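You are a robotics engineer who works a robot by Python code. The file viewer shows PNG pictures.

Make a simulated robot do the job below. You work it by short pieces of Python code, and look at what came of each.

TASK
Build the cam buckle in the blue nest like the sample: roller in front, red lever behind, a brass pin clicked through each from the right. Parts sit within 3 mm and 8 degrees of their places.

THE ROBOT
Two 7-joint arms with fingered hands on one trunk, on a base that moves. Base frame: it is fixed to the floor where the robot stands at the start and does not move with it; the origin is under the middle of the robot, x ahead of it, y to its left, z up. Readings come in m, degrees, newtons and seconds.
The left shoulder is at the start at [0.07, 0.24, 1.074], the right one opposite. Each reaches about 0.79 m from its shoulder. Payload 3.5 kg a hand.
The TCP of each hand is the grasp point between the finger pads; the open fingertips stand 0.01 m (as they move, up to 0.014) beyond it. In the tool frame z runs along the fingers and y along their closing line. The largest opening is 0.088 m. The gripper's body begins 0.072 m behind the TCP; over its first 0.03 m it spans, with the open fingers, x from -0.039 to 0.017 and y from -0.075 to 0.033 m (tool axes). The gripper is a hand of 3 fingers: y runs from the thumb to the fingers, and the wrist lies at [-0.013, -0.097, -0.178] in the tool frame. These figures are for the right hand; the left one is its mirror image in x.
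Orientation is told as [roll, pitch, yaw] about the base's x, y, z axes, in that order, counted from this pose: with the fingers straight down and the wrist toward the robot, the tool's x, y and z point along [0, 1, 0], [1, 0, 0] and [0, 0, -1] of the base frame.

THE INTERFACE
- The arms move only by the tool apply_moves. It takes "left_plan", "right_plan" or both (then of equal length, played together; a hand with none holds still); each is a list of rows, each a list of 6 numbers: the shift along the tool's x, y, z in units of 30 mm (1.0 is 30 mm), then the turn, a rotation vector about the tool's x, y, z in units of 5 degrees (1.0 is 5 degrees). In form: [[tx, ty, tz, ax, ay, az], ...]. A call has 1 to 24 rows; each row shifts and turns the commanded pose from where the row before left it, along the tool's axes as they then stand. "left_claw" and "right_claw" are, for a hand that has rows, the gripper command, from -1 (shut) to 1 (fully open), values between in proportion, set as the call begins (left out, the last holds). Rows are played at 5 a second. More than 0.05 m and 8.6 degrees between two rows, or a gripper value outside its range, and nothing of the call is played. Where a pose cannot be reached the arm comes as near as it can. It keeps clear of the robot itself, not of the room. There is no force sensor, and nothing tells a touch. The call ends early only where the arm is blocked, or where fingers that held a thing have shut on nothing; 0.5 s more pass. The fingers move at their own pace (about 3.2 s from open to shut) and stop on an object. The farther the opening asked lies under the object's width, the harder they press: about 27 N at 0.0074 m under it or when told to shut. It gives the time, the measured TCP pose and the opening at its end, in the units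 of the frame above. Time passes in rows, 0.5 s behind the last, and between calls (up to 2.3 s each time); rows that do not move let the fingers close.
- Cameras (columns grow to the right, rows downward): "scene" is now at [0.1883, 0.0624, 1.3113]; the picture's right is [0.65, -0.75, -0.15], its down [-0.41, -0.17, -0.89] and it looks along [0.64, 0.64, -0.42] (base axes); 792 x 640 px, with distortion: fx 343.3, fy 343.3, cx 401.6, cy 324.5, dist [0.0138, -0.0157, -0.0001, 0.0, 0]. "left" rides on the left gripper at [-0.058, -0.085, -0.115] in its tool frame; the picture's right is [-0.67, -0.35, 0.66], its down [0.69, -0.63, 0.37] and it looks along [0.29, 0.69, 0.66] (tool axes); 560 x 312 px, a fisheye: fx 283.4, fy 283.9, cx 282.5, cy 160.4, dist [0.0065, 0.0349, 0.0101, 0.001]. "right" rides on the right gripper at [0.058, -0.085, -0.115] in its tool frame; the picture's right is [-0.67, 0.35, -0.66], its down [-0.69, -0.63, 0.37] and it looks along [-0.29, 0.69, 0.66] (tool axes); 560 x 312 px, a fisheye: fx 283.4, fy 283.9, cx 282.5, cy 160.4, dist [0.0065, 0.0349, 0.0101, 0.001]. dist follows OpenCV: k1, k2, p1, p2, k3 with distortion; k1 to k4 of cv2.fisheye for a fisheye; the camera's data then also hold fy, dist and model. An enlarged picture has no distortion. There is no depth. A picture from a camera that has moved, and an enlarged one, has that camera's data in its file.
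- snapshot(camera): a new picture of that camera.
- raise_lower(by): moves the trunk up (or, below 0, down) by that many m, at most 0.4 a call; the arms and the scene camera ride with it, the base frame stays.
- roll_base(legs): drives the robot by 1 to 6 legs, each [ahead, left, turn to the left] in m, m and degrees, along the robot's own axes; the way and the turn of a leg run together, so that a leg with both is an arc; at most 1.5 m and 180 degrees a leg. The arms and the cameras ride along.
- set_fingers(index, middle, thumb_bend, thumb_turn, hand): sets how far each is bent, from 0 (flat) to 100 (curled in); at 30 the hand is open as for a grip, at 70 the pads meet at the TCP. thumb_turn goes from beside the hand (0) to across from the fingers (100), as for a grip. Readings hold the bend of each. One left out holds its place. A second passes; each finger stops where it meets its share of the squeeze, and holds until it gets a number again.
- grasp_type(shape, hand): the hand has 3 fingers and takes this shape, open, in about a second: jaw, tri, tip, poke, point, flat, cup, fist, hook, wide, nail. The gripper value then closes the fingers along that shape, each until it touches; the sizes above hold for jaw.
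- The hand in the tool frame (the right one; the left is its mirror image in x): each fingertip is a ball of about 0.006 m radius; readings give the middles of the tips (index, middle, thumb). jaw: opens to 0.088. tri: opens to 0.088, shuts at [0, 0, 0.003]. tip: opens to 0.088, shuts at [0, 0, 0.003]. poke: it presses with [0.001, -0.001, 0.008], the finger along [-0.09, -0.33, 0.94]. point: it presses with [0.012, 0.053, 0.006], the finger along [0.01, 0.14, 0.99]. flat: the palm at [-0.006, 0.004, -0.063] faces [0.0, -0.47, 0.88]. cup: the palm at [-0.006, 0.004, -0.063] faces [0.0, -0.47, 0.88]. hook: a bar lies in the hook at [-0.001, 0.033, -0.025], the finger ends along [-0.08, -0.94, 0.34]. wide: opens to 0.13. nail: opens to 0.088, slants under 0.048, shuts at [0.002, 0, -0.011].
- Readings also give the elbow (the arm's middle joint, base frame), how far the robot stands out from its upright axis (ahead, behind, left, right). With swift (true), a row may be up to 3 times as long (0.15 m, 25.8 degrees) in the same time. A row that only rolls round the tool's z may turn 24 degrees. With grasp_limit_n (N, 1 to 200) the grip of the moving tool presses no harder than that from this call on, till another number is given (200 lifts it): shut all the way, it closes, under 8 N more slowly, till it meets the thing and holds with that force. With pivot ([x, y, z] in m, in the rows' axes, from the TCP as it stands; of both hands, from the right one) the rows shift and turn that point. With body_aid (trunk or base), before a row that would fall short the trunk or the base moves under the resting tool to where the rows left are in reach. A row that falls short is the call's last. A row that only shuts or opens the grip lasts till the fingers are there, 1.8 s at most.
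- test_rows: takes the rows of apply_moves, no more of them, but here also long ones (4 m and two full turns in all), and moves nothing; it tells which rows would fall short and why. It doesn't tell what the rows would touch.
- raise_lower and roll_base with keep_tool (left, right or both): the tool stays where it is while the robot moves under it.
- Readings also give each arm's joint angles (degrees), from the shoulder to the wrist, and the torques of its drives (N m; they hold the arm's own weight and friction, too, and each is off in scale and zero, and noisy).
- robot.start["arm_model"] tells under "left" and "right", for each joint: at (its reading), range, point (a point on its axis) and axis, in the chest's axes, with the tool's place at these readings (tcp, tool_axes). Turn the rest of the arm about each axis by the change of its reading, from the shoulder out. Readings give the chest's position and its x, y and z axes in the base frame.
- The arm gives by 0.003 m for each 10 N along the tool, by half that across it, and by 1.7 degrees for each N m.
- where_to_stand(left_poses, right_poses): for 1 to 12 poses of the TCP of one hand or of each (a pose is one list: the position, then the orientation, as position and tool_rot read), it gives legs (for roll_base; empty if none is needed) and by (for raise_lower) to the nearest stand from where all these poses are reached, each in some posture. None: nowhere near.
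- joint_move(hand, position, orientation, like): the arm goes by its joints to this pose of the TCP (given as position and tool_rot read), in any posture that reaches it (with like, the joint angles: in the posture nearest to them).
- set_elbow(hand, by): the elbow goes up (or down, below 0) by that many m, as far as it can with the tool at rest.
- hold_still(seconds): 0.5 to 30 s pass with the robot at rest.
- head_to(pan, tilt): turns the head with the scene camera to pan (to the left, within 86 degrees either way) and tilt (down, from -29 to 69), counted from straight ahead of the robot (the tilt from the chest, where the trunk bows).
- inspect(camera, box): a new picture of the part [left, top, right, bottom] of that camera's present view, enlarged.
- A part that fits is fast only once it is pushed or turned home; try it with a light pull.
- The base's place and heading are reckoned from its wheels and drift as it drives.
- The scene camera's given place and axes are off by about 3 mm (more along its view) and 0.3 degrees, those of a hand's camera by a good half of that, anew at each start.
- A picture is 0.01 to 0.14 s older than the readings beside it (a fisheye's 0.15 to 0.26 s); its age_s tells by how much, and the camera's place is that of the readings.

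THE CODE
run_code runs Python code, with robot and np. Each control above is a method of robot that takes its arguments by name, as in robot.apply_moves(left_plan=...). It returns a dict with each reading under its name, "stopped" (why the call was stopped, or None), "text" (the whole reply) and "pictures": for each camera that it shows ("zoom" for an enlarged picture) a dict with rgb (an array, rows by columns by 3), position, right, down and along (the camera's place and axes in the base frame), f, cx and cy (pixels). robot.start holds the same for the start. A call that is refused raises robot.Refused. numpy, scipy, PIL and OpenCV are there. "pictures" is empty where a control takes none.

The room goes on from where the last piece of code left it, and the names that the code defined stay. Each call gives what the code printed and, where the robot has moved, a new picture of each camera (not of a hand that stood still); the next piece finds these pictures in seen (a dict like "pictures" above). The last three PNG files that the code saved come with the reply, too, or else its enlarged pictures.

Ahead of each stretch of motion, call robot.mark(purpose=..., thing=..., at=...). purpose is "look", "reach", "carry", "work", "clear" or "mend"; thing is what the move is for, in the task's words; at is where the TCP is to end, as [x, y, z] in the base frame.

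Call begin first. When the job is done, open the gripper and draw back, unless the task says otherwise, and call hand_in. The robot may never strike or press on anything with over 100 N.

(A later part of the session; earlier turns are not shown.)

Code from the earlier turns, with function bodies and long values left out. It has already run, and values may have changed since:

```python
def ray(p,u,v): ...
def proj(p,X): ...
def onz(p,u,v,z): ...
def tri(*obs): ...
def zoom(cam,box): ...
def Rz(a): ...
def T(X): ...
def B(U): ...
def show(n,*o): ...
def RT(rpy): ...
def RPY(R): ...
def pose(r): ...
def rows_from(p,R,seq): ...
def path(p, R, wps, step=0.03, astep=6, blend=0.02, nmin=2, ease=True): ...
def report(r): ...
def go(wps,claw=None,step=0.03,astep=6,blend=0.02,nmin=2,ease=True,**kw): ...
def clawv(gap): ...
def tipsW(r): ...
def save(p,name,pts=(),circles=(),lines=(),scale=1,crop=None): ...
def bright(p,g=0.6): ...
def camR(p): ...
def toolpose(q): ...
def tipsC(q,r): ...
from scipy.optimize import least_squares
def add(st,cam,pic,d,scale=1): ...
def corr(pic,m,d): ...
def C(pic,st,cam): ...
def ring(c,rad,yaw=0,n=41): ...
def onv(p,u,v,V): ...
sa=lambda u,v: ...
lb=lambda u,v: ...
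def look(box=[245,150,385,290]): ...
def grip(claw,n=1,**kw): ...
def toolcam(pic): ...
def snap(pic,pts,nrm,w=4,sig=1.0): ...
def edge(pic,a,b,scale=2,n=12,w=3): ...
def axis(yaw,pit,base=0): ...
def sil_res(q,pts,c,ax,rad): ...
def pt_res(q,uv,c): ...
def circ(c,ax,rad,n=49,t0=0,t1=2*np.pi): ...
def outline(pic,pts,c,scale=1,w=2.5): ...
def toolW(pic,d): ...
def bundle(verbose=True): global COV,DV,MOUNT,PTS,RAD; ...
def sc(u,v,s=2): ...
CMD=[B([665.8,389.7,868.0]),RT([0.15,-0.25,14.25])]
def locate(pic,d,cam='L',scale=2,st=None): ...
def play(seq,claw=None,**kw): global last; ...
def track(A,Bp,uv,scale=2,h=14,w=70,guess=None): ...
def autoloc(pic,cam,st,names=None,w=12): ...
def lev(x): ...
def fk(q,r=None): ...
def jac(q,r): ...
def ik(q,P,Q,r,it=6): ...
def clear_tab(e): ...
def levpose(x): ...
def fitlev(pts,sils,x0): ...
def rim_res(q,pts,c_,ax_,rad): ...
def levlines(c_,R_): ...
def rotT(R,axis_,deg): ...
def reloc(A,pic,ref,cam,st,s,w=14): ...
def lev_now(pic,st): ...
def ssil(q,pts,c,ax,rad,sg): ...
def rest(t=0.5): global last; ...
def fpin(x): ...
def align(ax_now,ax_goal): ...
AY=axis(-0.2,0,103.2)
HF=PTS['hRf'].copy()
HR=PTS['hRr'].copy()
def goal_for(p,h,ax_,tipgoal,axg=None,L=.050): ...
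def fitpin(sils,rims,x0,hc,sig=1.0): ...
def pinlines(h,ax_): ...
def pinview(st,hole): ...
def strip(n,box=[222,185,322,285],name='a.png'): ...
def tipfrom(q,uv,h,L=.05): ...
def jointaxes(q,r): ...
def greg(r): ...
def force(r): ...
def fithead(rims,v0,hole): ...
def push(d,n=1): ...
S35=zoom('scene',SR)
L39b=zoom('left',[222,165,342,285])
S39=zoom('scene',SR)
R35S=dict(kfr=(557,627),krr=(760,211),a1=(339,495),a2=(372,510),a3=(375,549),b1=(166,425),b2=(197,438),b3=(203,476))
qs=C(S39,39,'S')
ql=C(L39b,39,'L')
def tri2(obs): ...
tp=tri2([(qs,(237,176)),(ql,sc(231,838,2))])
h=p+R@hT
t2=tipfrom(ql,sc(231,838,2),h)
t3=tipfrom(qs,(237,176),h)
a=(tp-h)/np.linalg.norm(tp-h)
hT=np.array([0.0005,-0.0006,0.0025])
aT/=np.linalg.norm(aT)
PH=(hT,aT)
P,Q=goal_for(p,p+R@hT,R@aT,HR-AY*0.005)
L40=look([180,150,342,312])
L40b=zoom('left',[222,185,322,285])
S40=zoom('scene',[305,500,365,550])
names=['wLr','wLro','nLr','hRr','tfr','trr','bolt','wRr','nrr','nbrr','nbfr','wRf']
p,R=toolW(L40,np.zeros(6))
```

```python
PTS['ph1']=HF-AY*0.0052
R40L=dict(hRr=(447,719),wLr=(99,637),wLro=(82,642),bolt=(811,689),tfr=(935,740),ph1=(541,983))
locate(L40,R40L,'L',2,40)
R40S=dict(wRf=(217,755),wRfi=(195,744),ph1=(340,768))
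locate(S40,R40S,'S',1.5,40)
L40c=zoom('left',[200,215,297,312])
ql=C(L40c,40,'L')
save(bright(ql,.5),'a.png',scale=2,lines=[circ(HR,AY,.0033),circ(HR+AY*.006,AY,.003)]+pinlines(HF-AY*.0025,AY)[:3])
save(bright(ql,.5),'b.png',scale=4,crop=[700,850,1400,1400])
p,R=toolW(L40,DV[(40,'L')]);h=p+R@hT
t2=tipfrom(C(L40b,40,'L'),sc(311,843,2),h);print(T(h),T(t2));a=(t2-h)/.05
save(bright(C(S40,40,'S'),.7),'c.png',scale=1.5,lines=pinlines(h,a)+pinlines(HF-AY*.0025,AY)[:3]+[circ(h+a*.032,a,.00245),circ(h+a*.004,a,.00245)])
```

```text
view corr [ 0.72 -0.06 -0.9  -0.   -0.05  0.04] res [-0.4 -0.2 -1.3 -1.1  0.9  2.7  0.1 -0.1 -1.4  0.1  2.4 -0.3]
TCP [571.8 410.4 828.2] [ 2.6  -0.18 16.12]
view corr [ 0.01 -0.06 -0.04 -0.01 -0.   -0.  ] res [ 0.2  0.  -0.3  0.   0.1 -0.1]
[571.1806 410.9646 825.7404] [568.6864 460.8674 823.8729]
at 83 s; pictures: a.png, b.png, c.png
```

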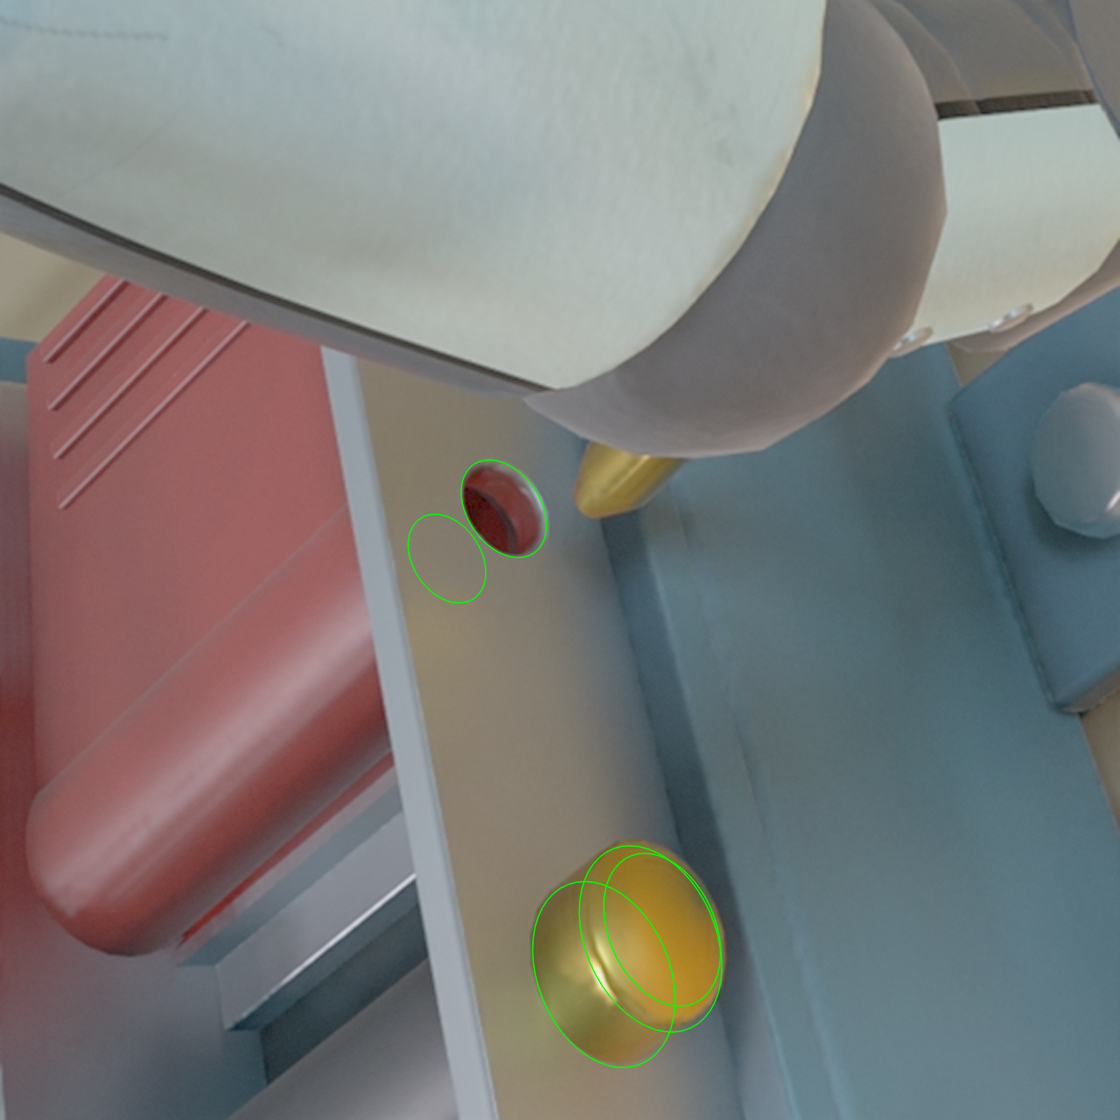

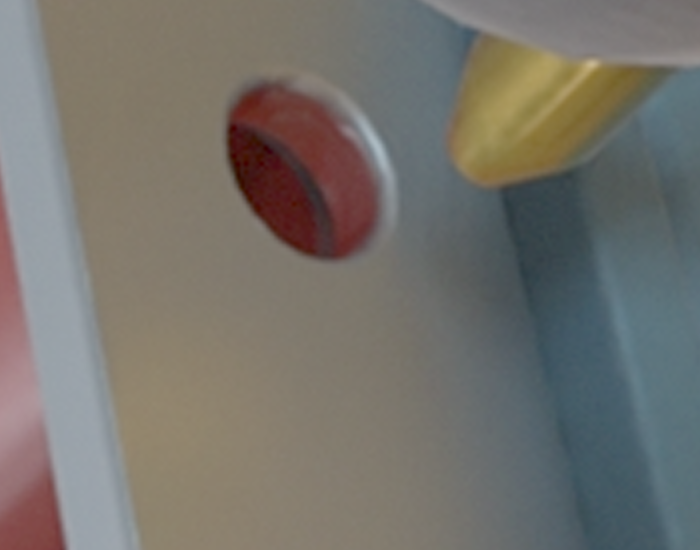

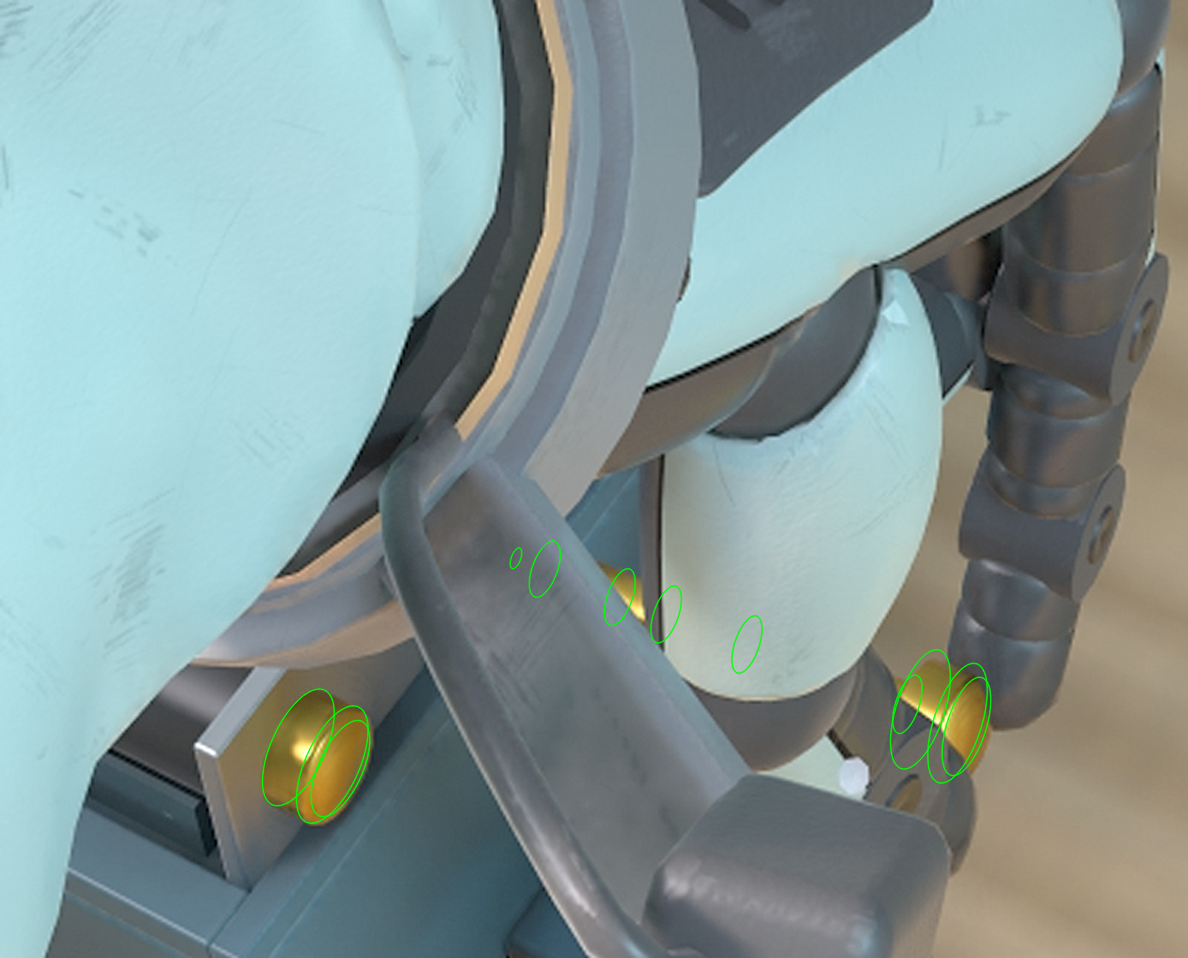

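```python
qs=C(S40,40,'S');qb=C(L40b,40,'L');qc=C(L40c,40,'L')
def fit2(sils,rims,tips,x0,hc,sig=1.0):
    def f(x):
        ax_=axis(x[3],x[4],103.2);h=B(x[:3]);o=[(x[:3]-T(hc))/sig]
        o+=[ssil(q,e,h,ax_,rad/1e3,sg)/.2 for q,e,rad,sg in sils]+[rim_res(q,e,h+ax_*(t+2.5)/1e3,ax_,rad/1e3)/.2 for q,t,rad,e in rims]
        for q,uv in tips:
            oo,d=ray(q,*uv);o.append(np.cross(h+ax_*.05-oo,d)*1e3/.1)
        return np.concatenate(o)
    s=least_squares(f,x0,loss='soft_l1');x=s.x;ax_=axis(x[3],x[4],103.2);h=B(x[:3])
    print('head',np.round(x,2),'rms',round(np.std(s.fun),2),'tip',np.round(T(h+ax_*.05),2));return h,ax_
rims=[(qs,0,5,outline(S40,[(906,690),(912,676),(922,665),(930,661)],(940,715),1.5)),
      (qs,-4.2,5,outline(S40,[(977,678),(985,690),(990,712),(987,740),(978,765)],(955,725),1.5)),
      (qb,0,5,outline(L40b,[(755,286),(754,275),(758,260)],(820,290),2)),
      (qb,-4.2,5,outline(L40b,[(918,231),(930,248),(940,268)],(875,285),2))]
sils=[(qc,edge(L40c,(652,497),(680,469),2,5),2.45,1),(qs,edge(S40,(612,566),(634,576),1.5,5),2.45,-1)]
h,a=fit2(sils,rims,[(qb,sc(311,843,2))],[571,411,825.7,3,-2],p+R@hT)
print(R.T@(h-p)*1000,R.T@a)
save(bright(qs,.7),'c.png',scale=3,lines=pinlines(h,a)+[circ(h+a*.004,a,.00245)],crop=[1000,1000,2100,1700])
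save(bright(qb,.6),'b.png',scale=2,lines=pinlines(h,a)+[circ(HR,AY,.0033),circ(HR+AY*.003,AY,.0028)])
```

```text
head [568.36 408.47 829.01   1.47  -3.03] rms 1.37 tip [567.08 458.38 826.37]
[-1.7007 -3.5324 -0.8818] [0.9949 0.0251 0.0982]
at 83 s; pictures: c.png, b.png
```

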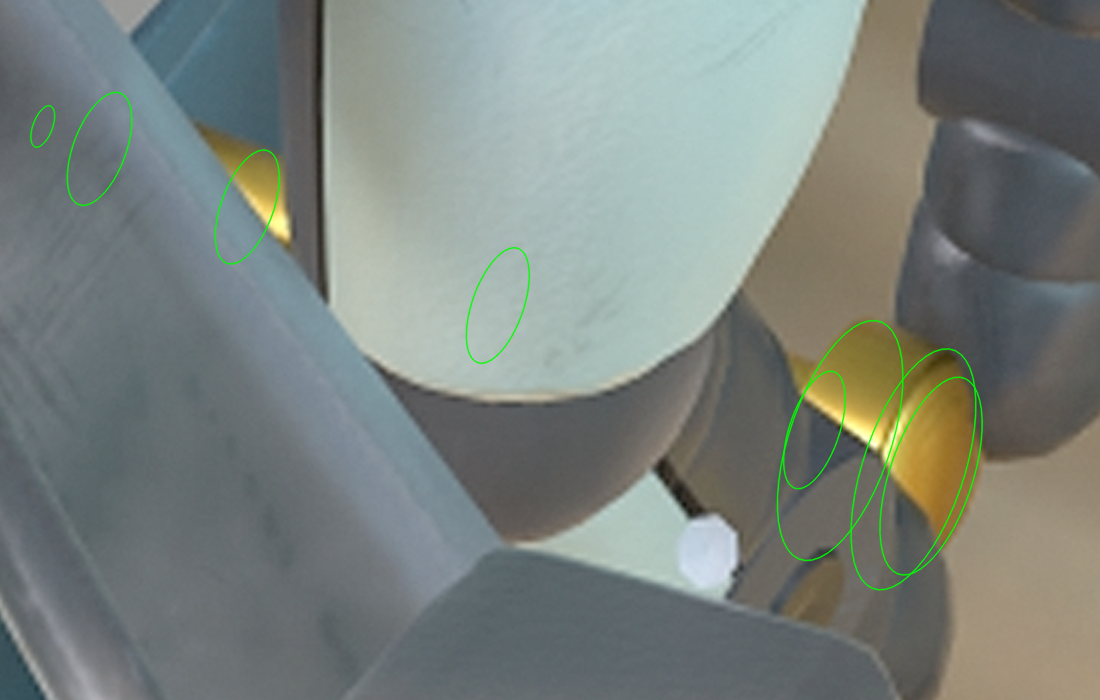

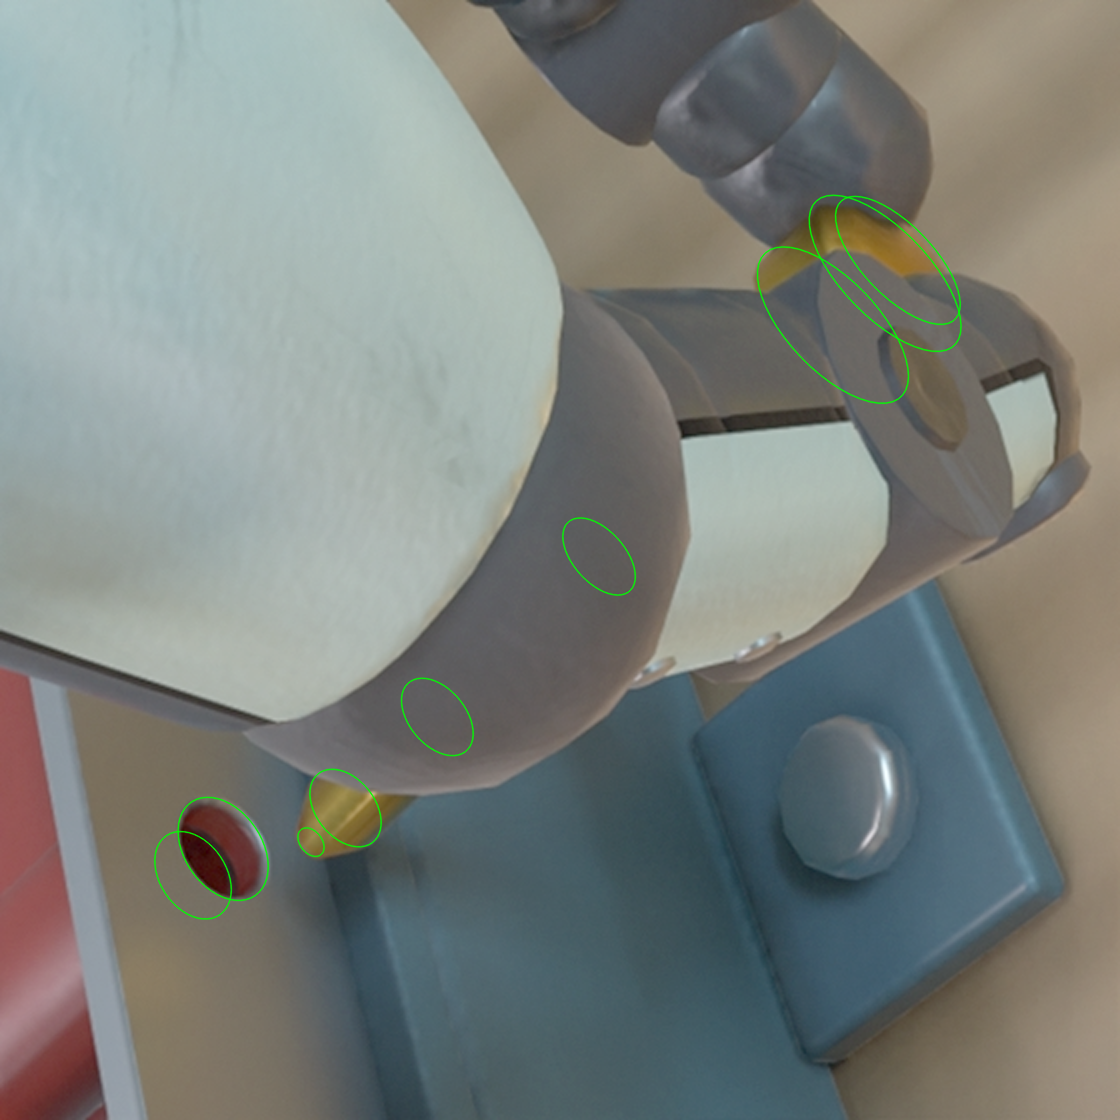

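```python
hT=np.array([0.0002,-0.0010,0.0021]);h=p+R@hT
t2=tipfrom(qb,sc(311,843,2),h);a=(t2-h)/.05;aT=R.T@a;print(T(h),T(t2),aT)
P,Q=goal_for(p,h,a,HR-AY*0.0012)
print(T(P),RPY(Q))
robot.mark(purpose='work',thing='brass pin through the red lever',at=list(map(float,P+AY*0.025)))
r=go([(P,Q)],step=0.003,astep=1.5)
def pinview2(st):
    L=look([180,150,342,312]);reloc(L40,L,{k:v for k,v in R40L.items() if k!='hRr'},'L',st,2)
    p,R=toolW(L,DV[(st,'L')]);h=p+R@hT;a=R@aT
    print('tip if rigid',np.round(T(h+a*.05),1),'head',np.round(T(h),1))
    Lb=zoom('left',[222,185,322,285]);q=C(Lb,st,'L')
    save(bright(q,.5),'a.png',scale=2,lines=pinlines(h,a)[:5]+[circ(HR,AY,.0033)])
    return L,Lb,p,R
L41,L41b,p,R=pinview2(41)
```

```text
[570.7961 410.6267 826.1251] [568.4612 460.5352 824.2045] [0.9965 0.004  0.0837]
[573.5135 414.4722 827.6398] [ 4.8109 -0.2096 13.3271]
t 83.8 stopped None | meas [573.9 414.2 826.2] [4.5, -0.1, 13.4] | cmd [573.5 414.5 827.6] [ 4.8 -0.2 13.3]
 gap 0.0068 bend [68.0, 100.0, 66.0, 100.0] tips [[-0.0015, 0.0078, 0.0027], [0.0076, -0.0014, -0.0488], [-0.0007, -0.0098, 0.0012]]
 q [2.5, 18.6, 32.6, 121.0, 55.4, -105.3, 26.4] tau [4.65, 5.67, 2.1, 4.2, 0.2, 0.4, -0.07] elbow [227. 380. 867.] chest [0.0942, 0.0689, 1.1541]
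cam-derived TCP [573.7 413.3 828.6] [ 4.5  -0.25 13.43]
L ['wLr', 'wLro', 'bolt', 'tfr', 'ph1']
view corr [-1.33 -0.1  -0.67  0.02 -0.03  0.25] res [-2.1 -0.3  0.3  3.7  0.2 -0.3 -0.9 -0.1  2.5 -0.6]
TCP [572.2 413.9 828. ] [ 4.51 -0.28 13.69]
tip if rigid [571.  464.2 825.6] head [571.2 414.2 825.9]
at 84 s; pictures: scene, left, a.png
```

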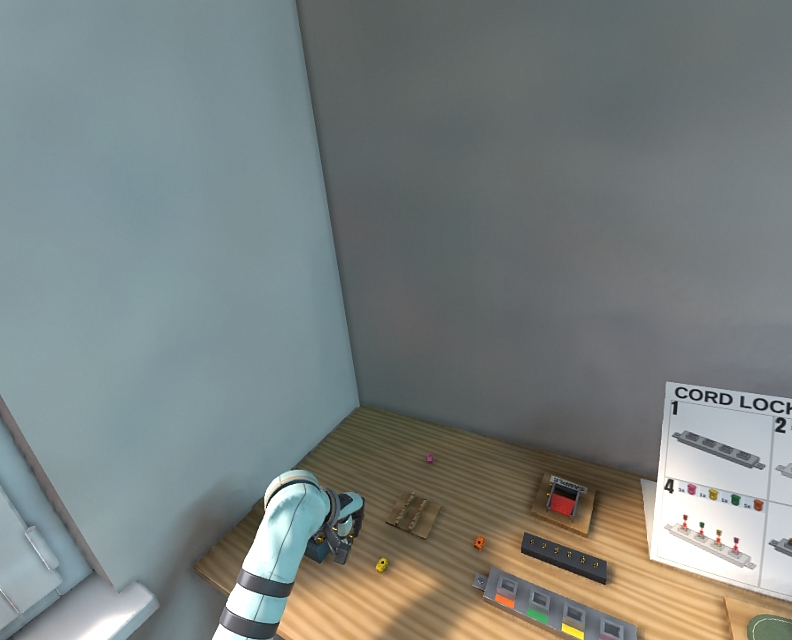

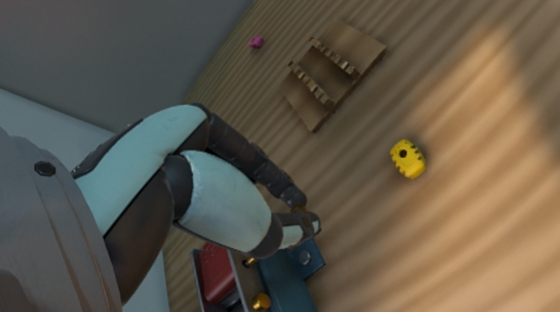

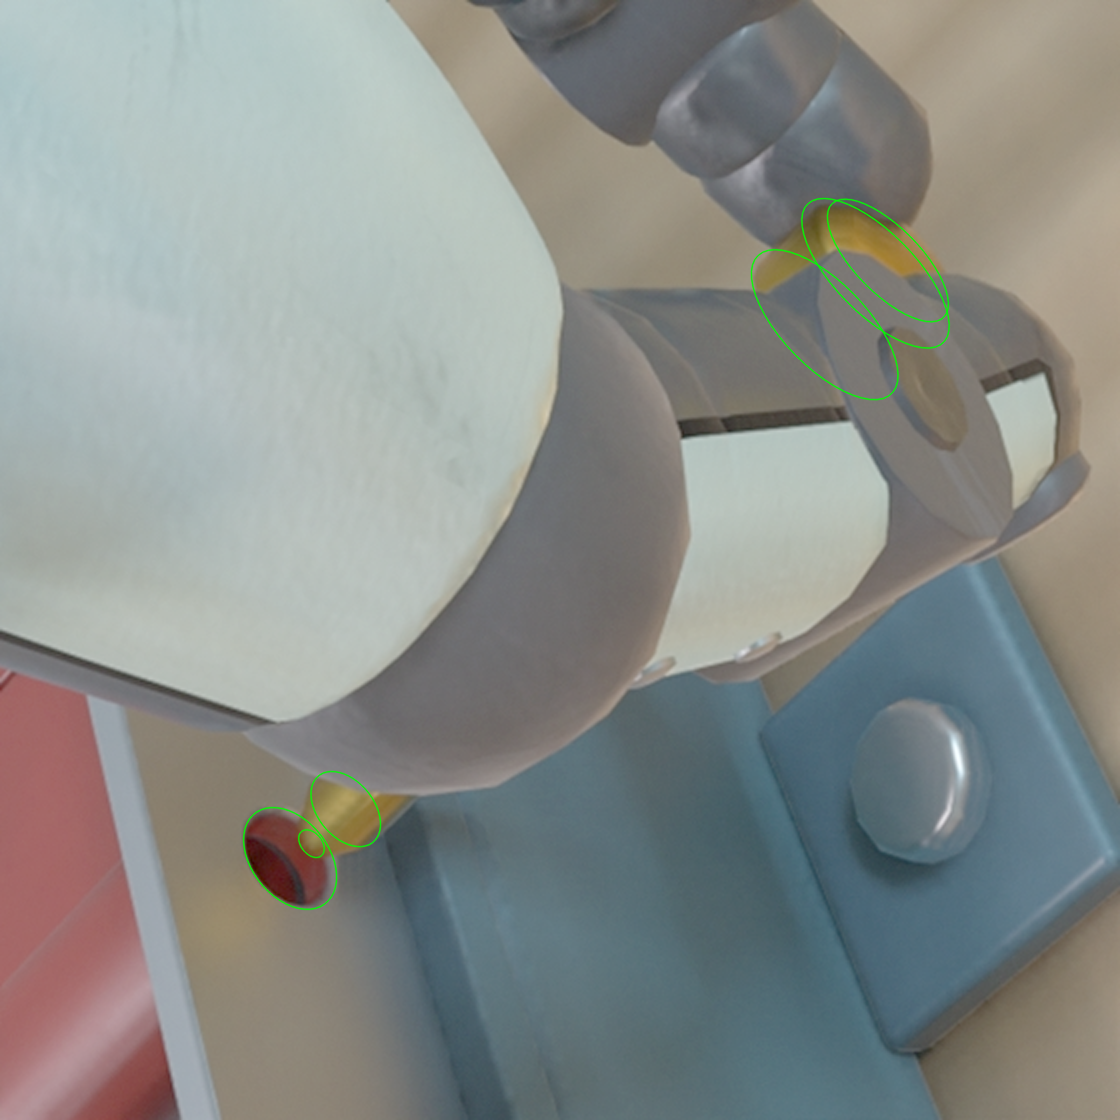

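```python
r=go([(CMD[0]+AY*0.012+B([0,0,0.1]),CMD[1])],step=0.003,ease=False)
print(force(r))
L42,L42b,p,R=pinview2(42)
save(bright(L42,.6),'b.png',scale=2)
```

```text
t 85.1 stopped None | meas [572.9 426.8 826.9] [4.5, -0.1, 13.3] | cmd [573.6 426.5 827.7] [ 4.8 -0.2 13.3]
 gap 0.0068 bend [68.0, 100.0, 66.0, 100.0] tips [[-0.0015, 0.0078, 0.0027], [0.0076, -0.0014, -0.0488], [-0.0007, -0.0098, 0.0012]]
 q [2.2, 19.9, 34.0, 119.7, 56.9, -104.4, 25.1] tau [3.94, 6.07, 1.95, 4.42, 0.13, 0.38, -0.04] elbow [228. 385. 870.] chest [0.0942, 0.069, 1.1541]
[ 0.2  0.1 -0.1]
cam-derived TCP [572.7 425.6 828.8] [ 4.48 -0.08 13.33]
L ['wLr', 'wLro', 'bolt', 'tfr', 'ph1']
view corr [ 0.31 -0.06 -0.72  0.01 -0.06  0.08] res [-1.3 -1.2  0.5  4.1 -0.5  0.4 -0.7 -0.4  2.1 -0.5]
TCP [573.  425.6 828.2] [ 4.48 -0.14 13.41]
tip if rigid [572.  476.  825.8] head [572.  426.  826.1]
at 85 s; pictures: scene, left, a.png, b.png
```

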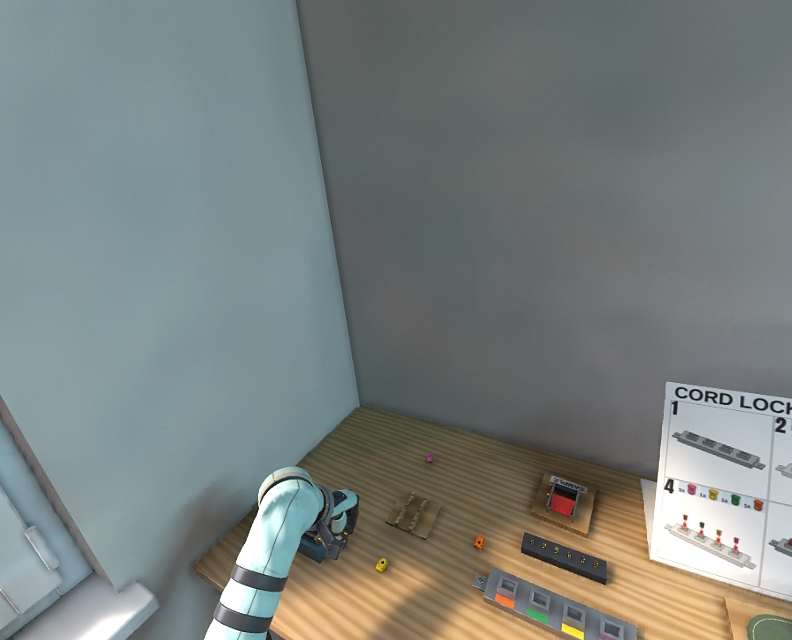

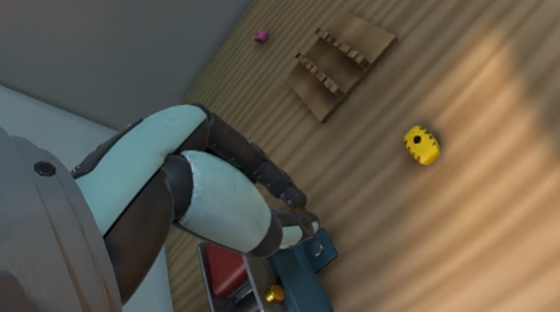

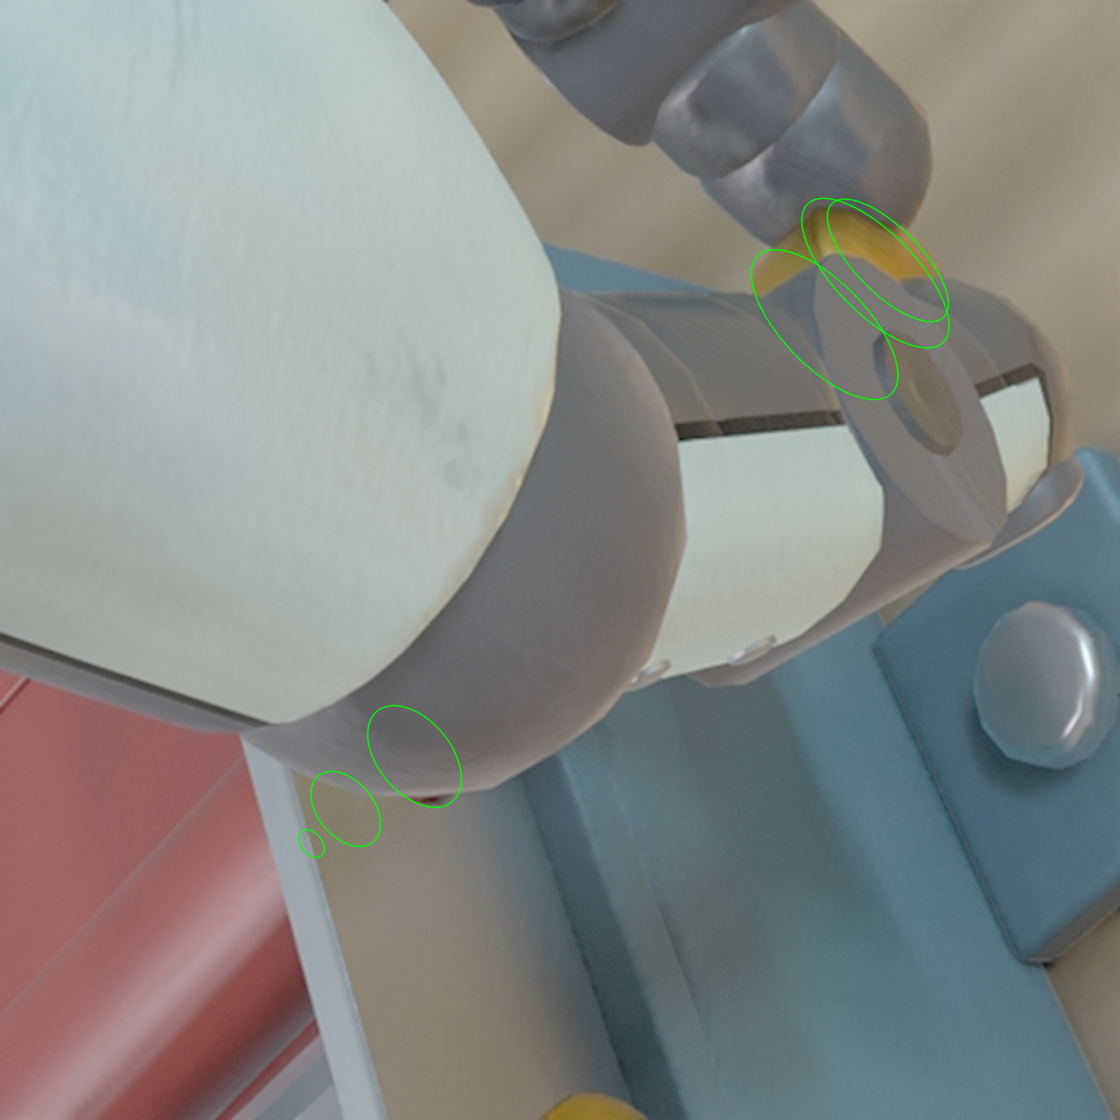

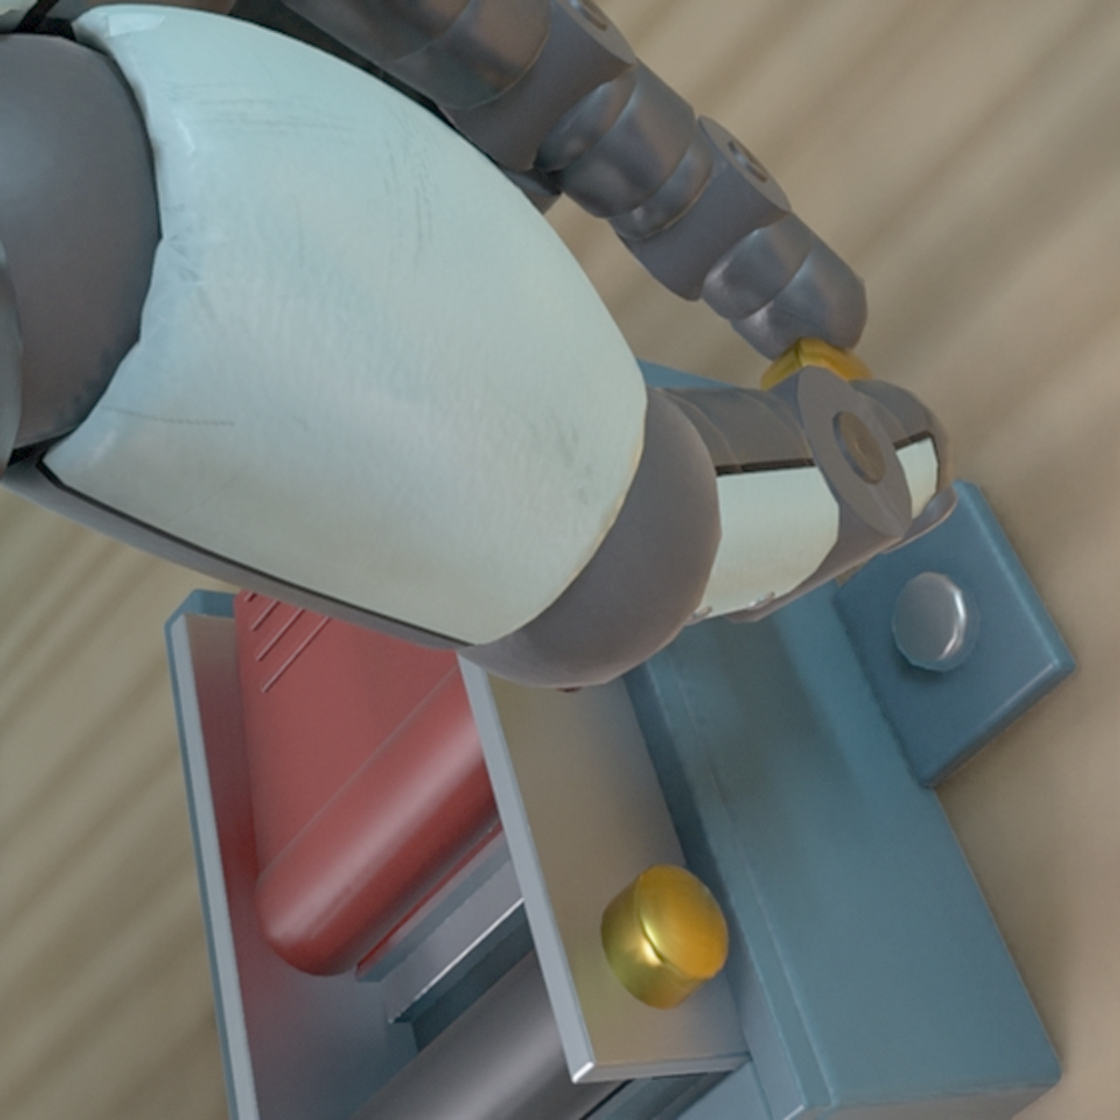

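```python
r=go([(CMD[0]+AY*0.0155+B([-0.8,0,-0.2]),CMD[1])],step=0.004,ease=False)
print(force(r))
L43,L43b,p,R=pinview2(43)
save(bright(L43,.6),'b.png',scale=2)
S43=zoom('scene',[305,500,365,550]);save(S43,'c.png')
```

```text
t 86.4 stopped None | meas [571.2 441.4 827.8] [4.4, -0.2, 13.3] | cmd [572.8 442.  827.5] [ 4.8 -0.2 13.3]
 gap 0.0068 bend [68.0, 100.0, 66.0, 100.0] tips [[-0.0015, 0.0078, 0.0027], [0.0076, -0.0014, -0.0488], [-0.0007, -0.0098, 0.0012]]
 q [1.5, 21.2, 35.7, 118.2, 58.6, -103.3, 23.4] tau [3.03, 6.71, 3.3, 4.25, -0.37, 0.18, -0.17] elbow [224. 394. 873.] chest [0.0942, 0.0687, 1.1541]
[-0.2  2.7  0.6]
cam-derived TCP [571.7 440.4 829.5] [ 4.47 -0.18 13.28]
L ['bolt', 'ph1']
view corr [-0.57 -0.83 -1.5  -0.03 -0.02  0.03] res [-1.7 -0.6  1.9  0.6]
TCP [570.9 439.7 828. ] [ 4.43 -0.2  13.31]
tip if rigid [570.1 490.1 825.6] head [569.9 440.1 825.9]
at 86 s; pictures: scene, left, a.png, b.png, c.png
```

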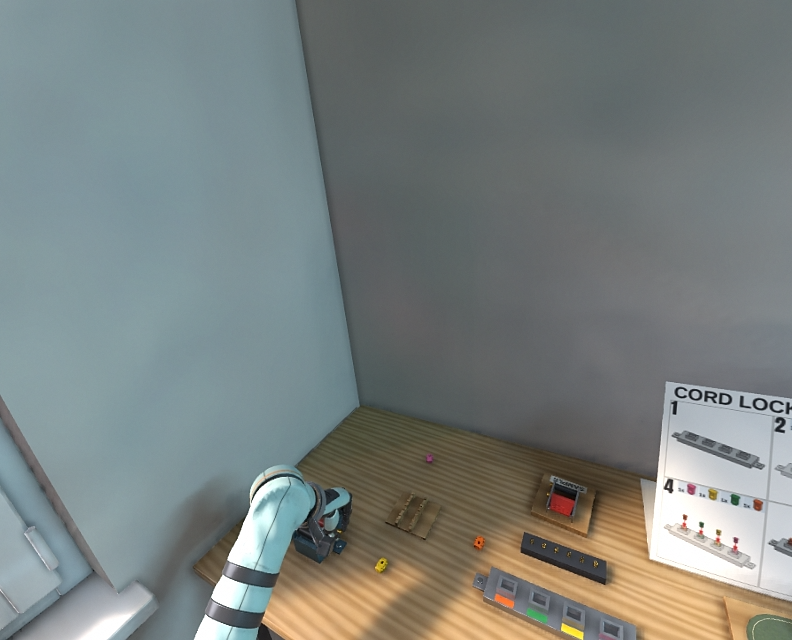

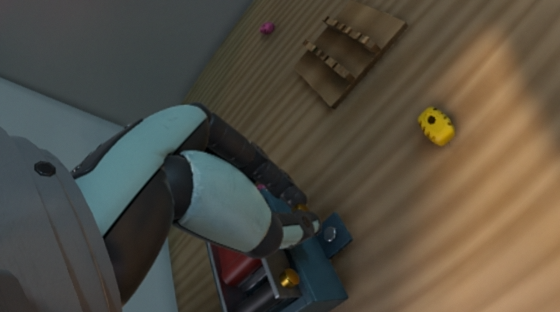

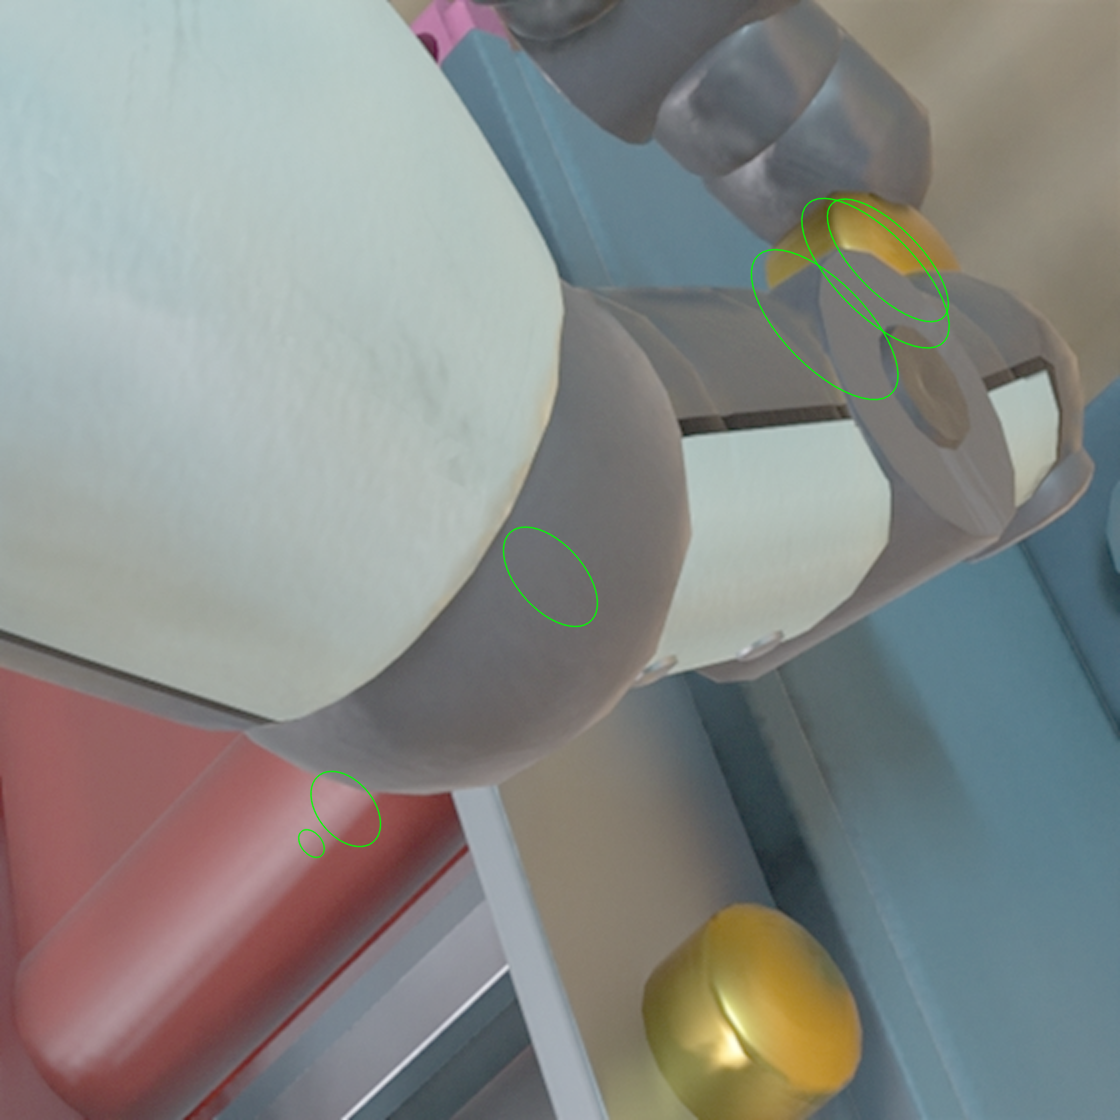

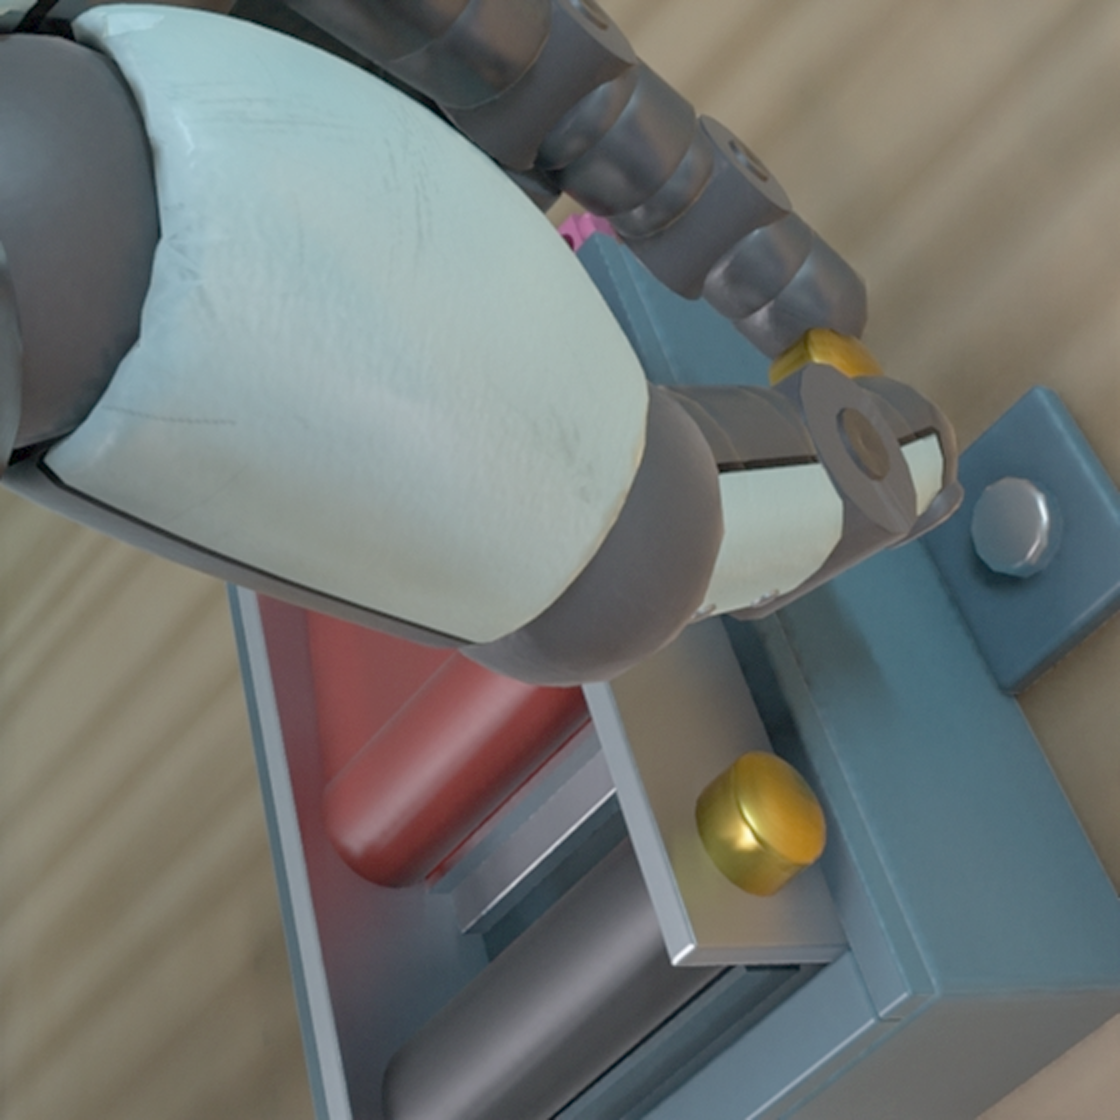

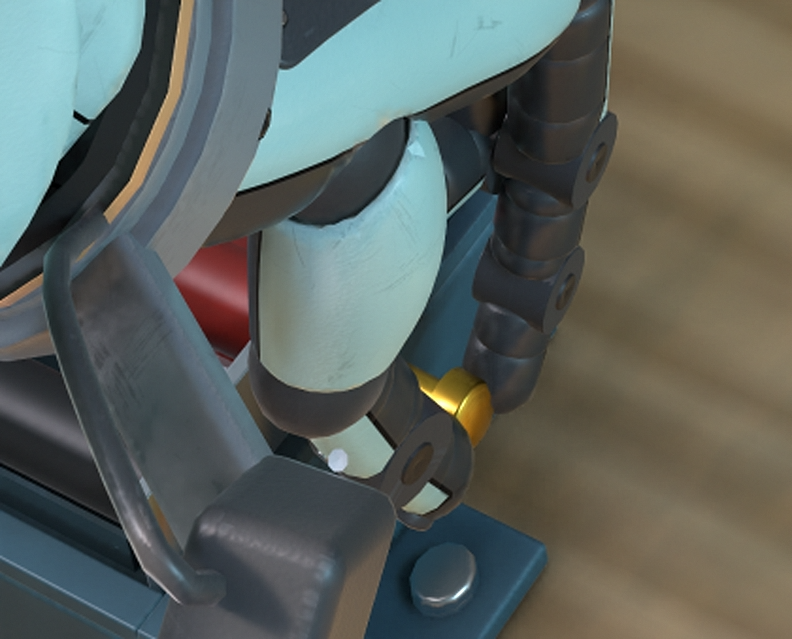

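```python
r=play([(CMD[0]-AY*0.001,CMD[1].copy()),(CMD[0]-AY*0.0015,CMD[1].copy())],claw=clawv(0.015))
assert r['left_finger_gap']>0.012
r=go([(B([572.8,428.3,827.4]),CMD[1])],step=0.007)
L44=zoom('left',[180,150,342,312]);save(bright(L44,.6),'a.png',scale=2)
S44=zoom('scene',[305,500,365,550]);save(S44,'b.png')
```

```text
t 87.3 stopped None | meas [570.9 441.1 827.3] [4.5, -0.1, 13.4] | cmd [572.8 440.5 827.5] [ 4.8 -0.2 13.3]
 gap 0.0121 bend [65.0, 100.0, 64.0, 100.0] tips [[-0.001, 0.0111, 0.0024], [0.0076, -0.0014, -0.0488], [-0.0003, -0.0128, 0.0023]]
 q [1.5, 21.1, 35.6, 118.4, 58.4, -103.4, 23.5] tau [4.16, 5.82, 2.03, 4.3, 0.17, 0.33, -0.03] elbow [224. 394. 873.] chest [0.0941, 0.0691, 1.1541]
t 88.4 stopped None | meas [571.3 428.5 827.2] [4.5, -0.1, 13.3] | cmd [572.8 428.3 827.4] [ 4.8 -0.2 13.3]
 gap 0.0144 bend [63.0, 94.0, 63.0, 100.0] tips [[0.0006, 0.0127, 0.0022], [0.0064, -0.0043, -0.0404], [-0.0006, -0.0145, 0.0029]]
 q [2.1, 19.6, 34.7, 119.7, 57.1, -104.6, 24.5] tau [3.82, 6.07, 1.95, 4.31, 0.18, 0.33, -0.04] elbow [223. 385. 870.] chest [0.0941, 0.069, 1.1544]
at 88 s; pictures: scene, left, a.png, b.png
```

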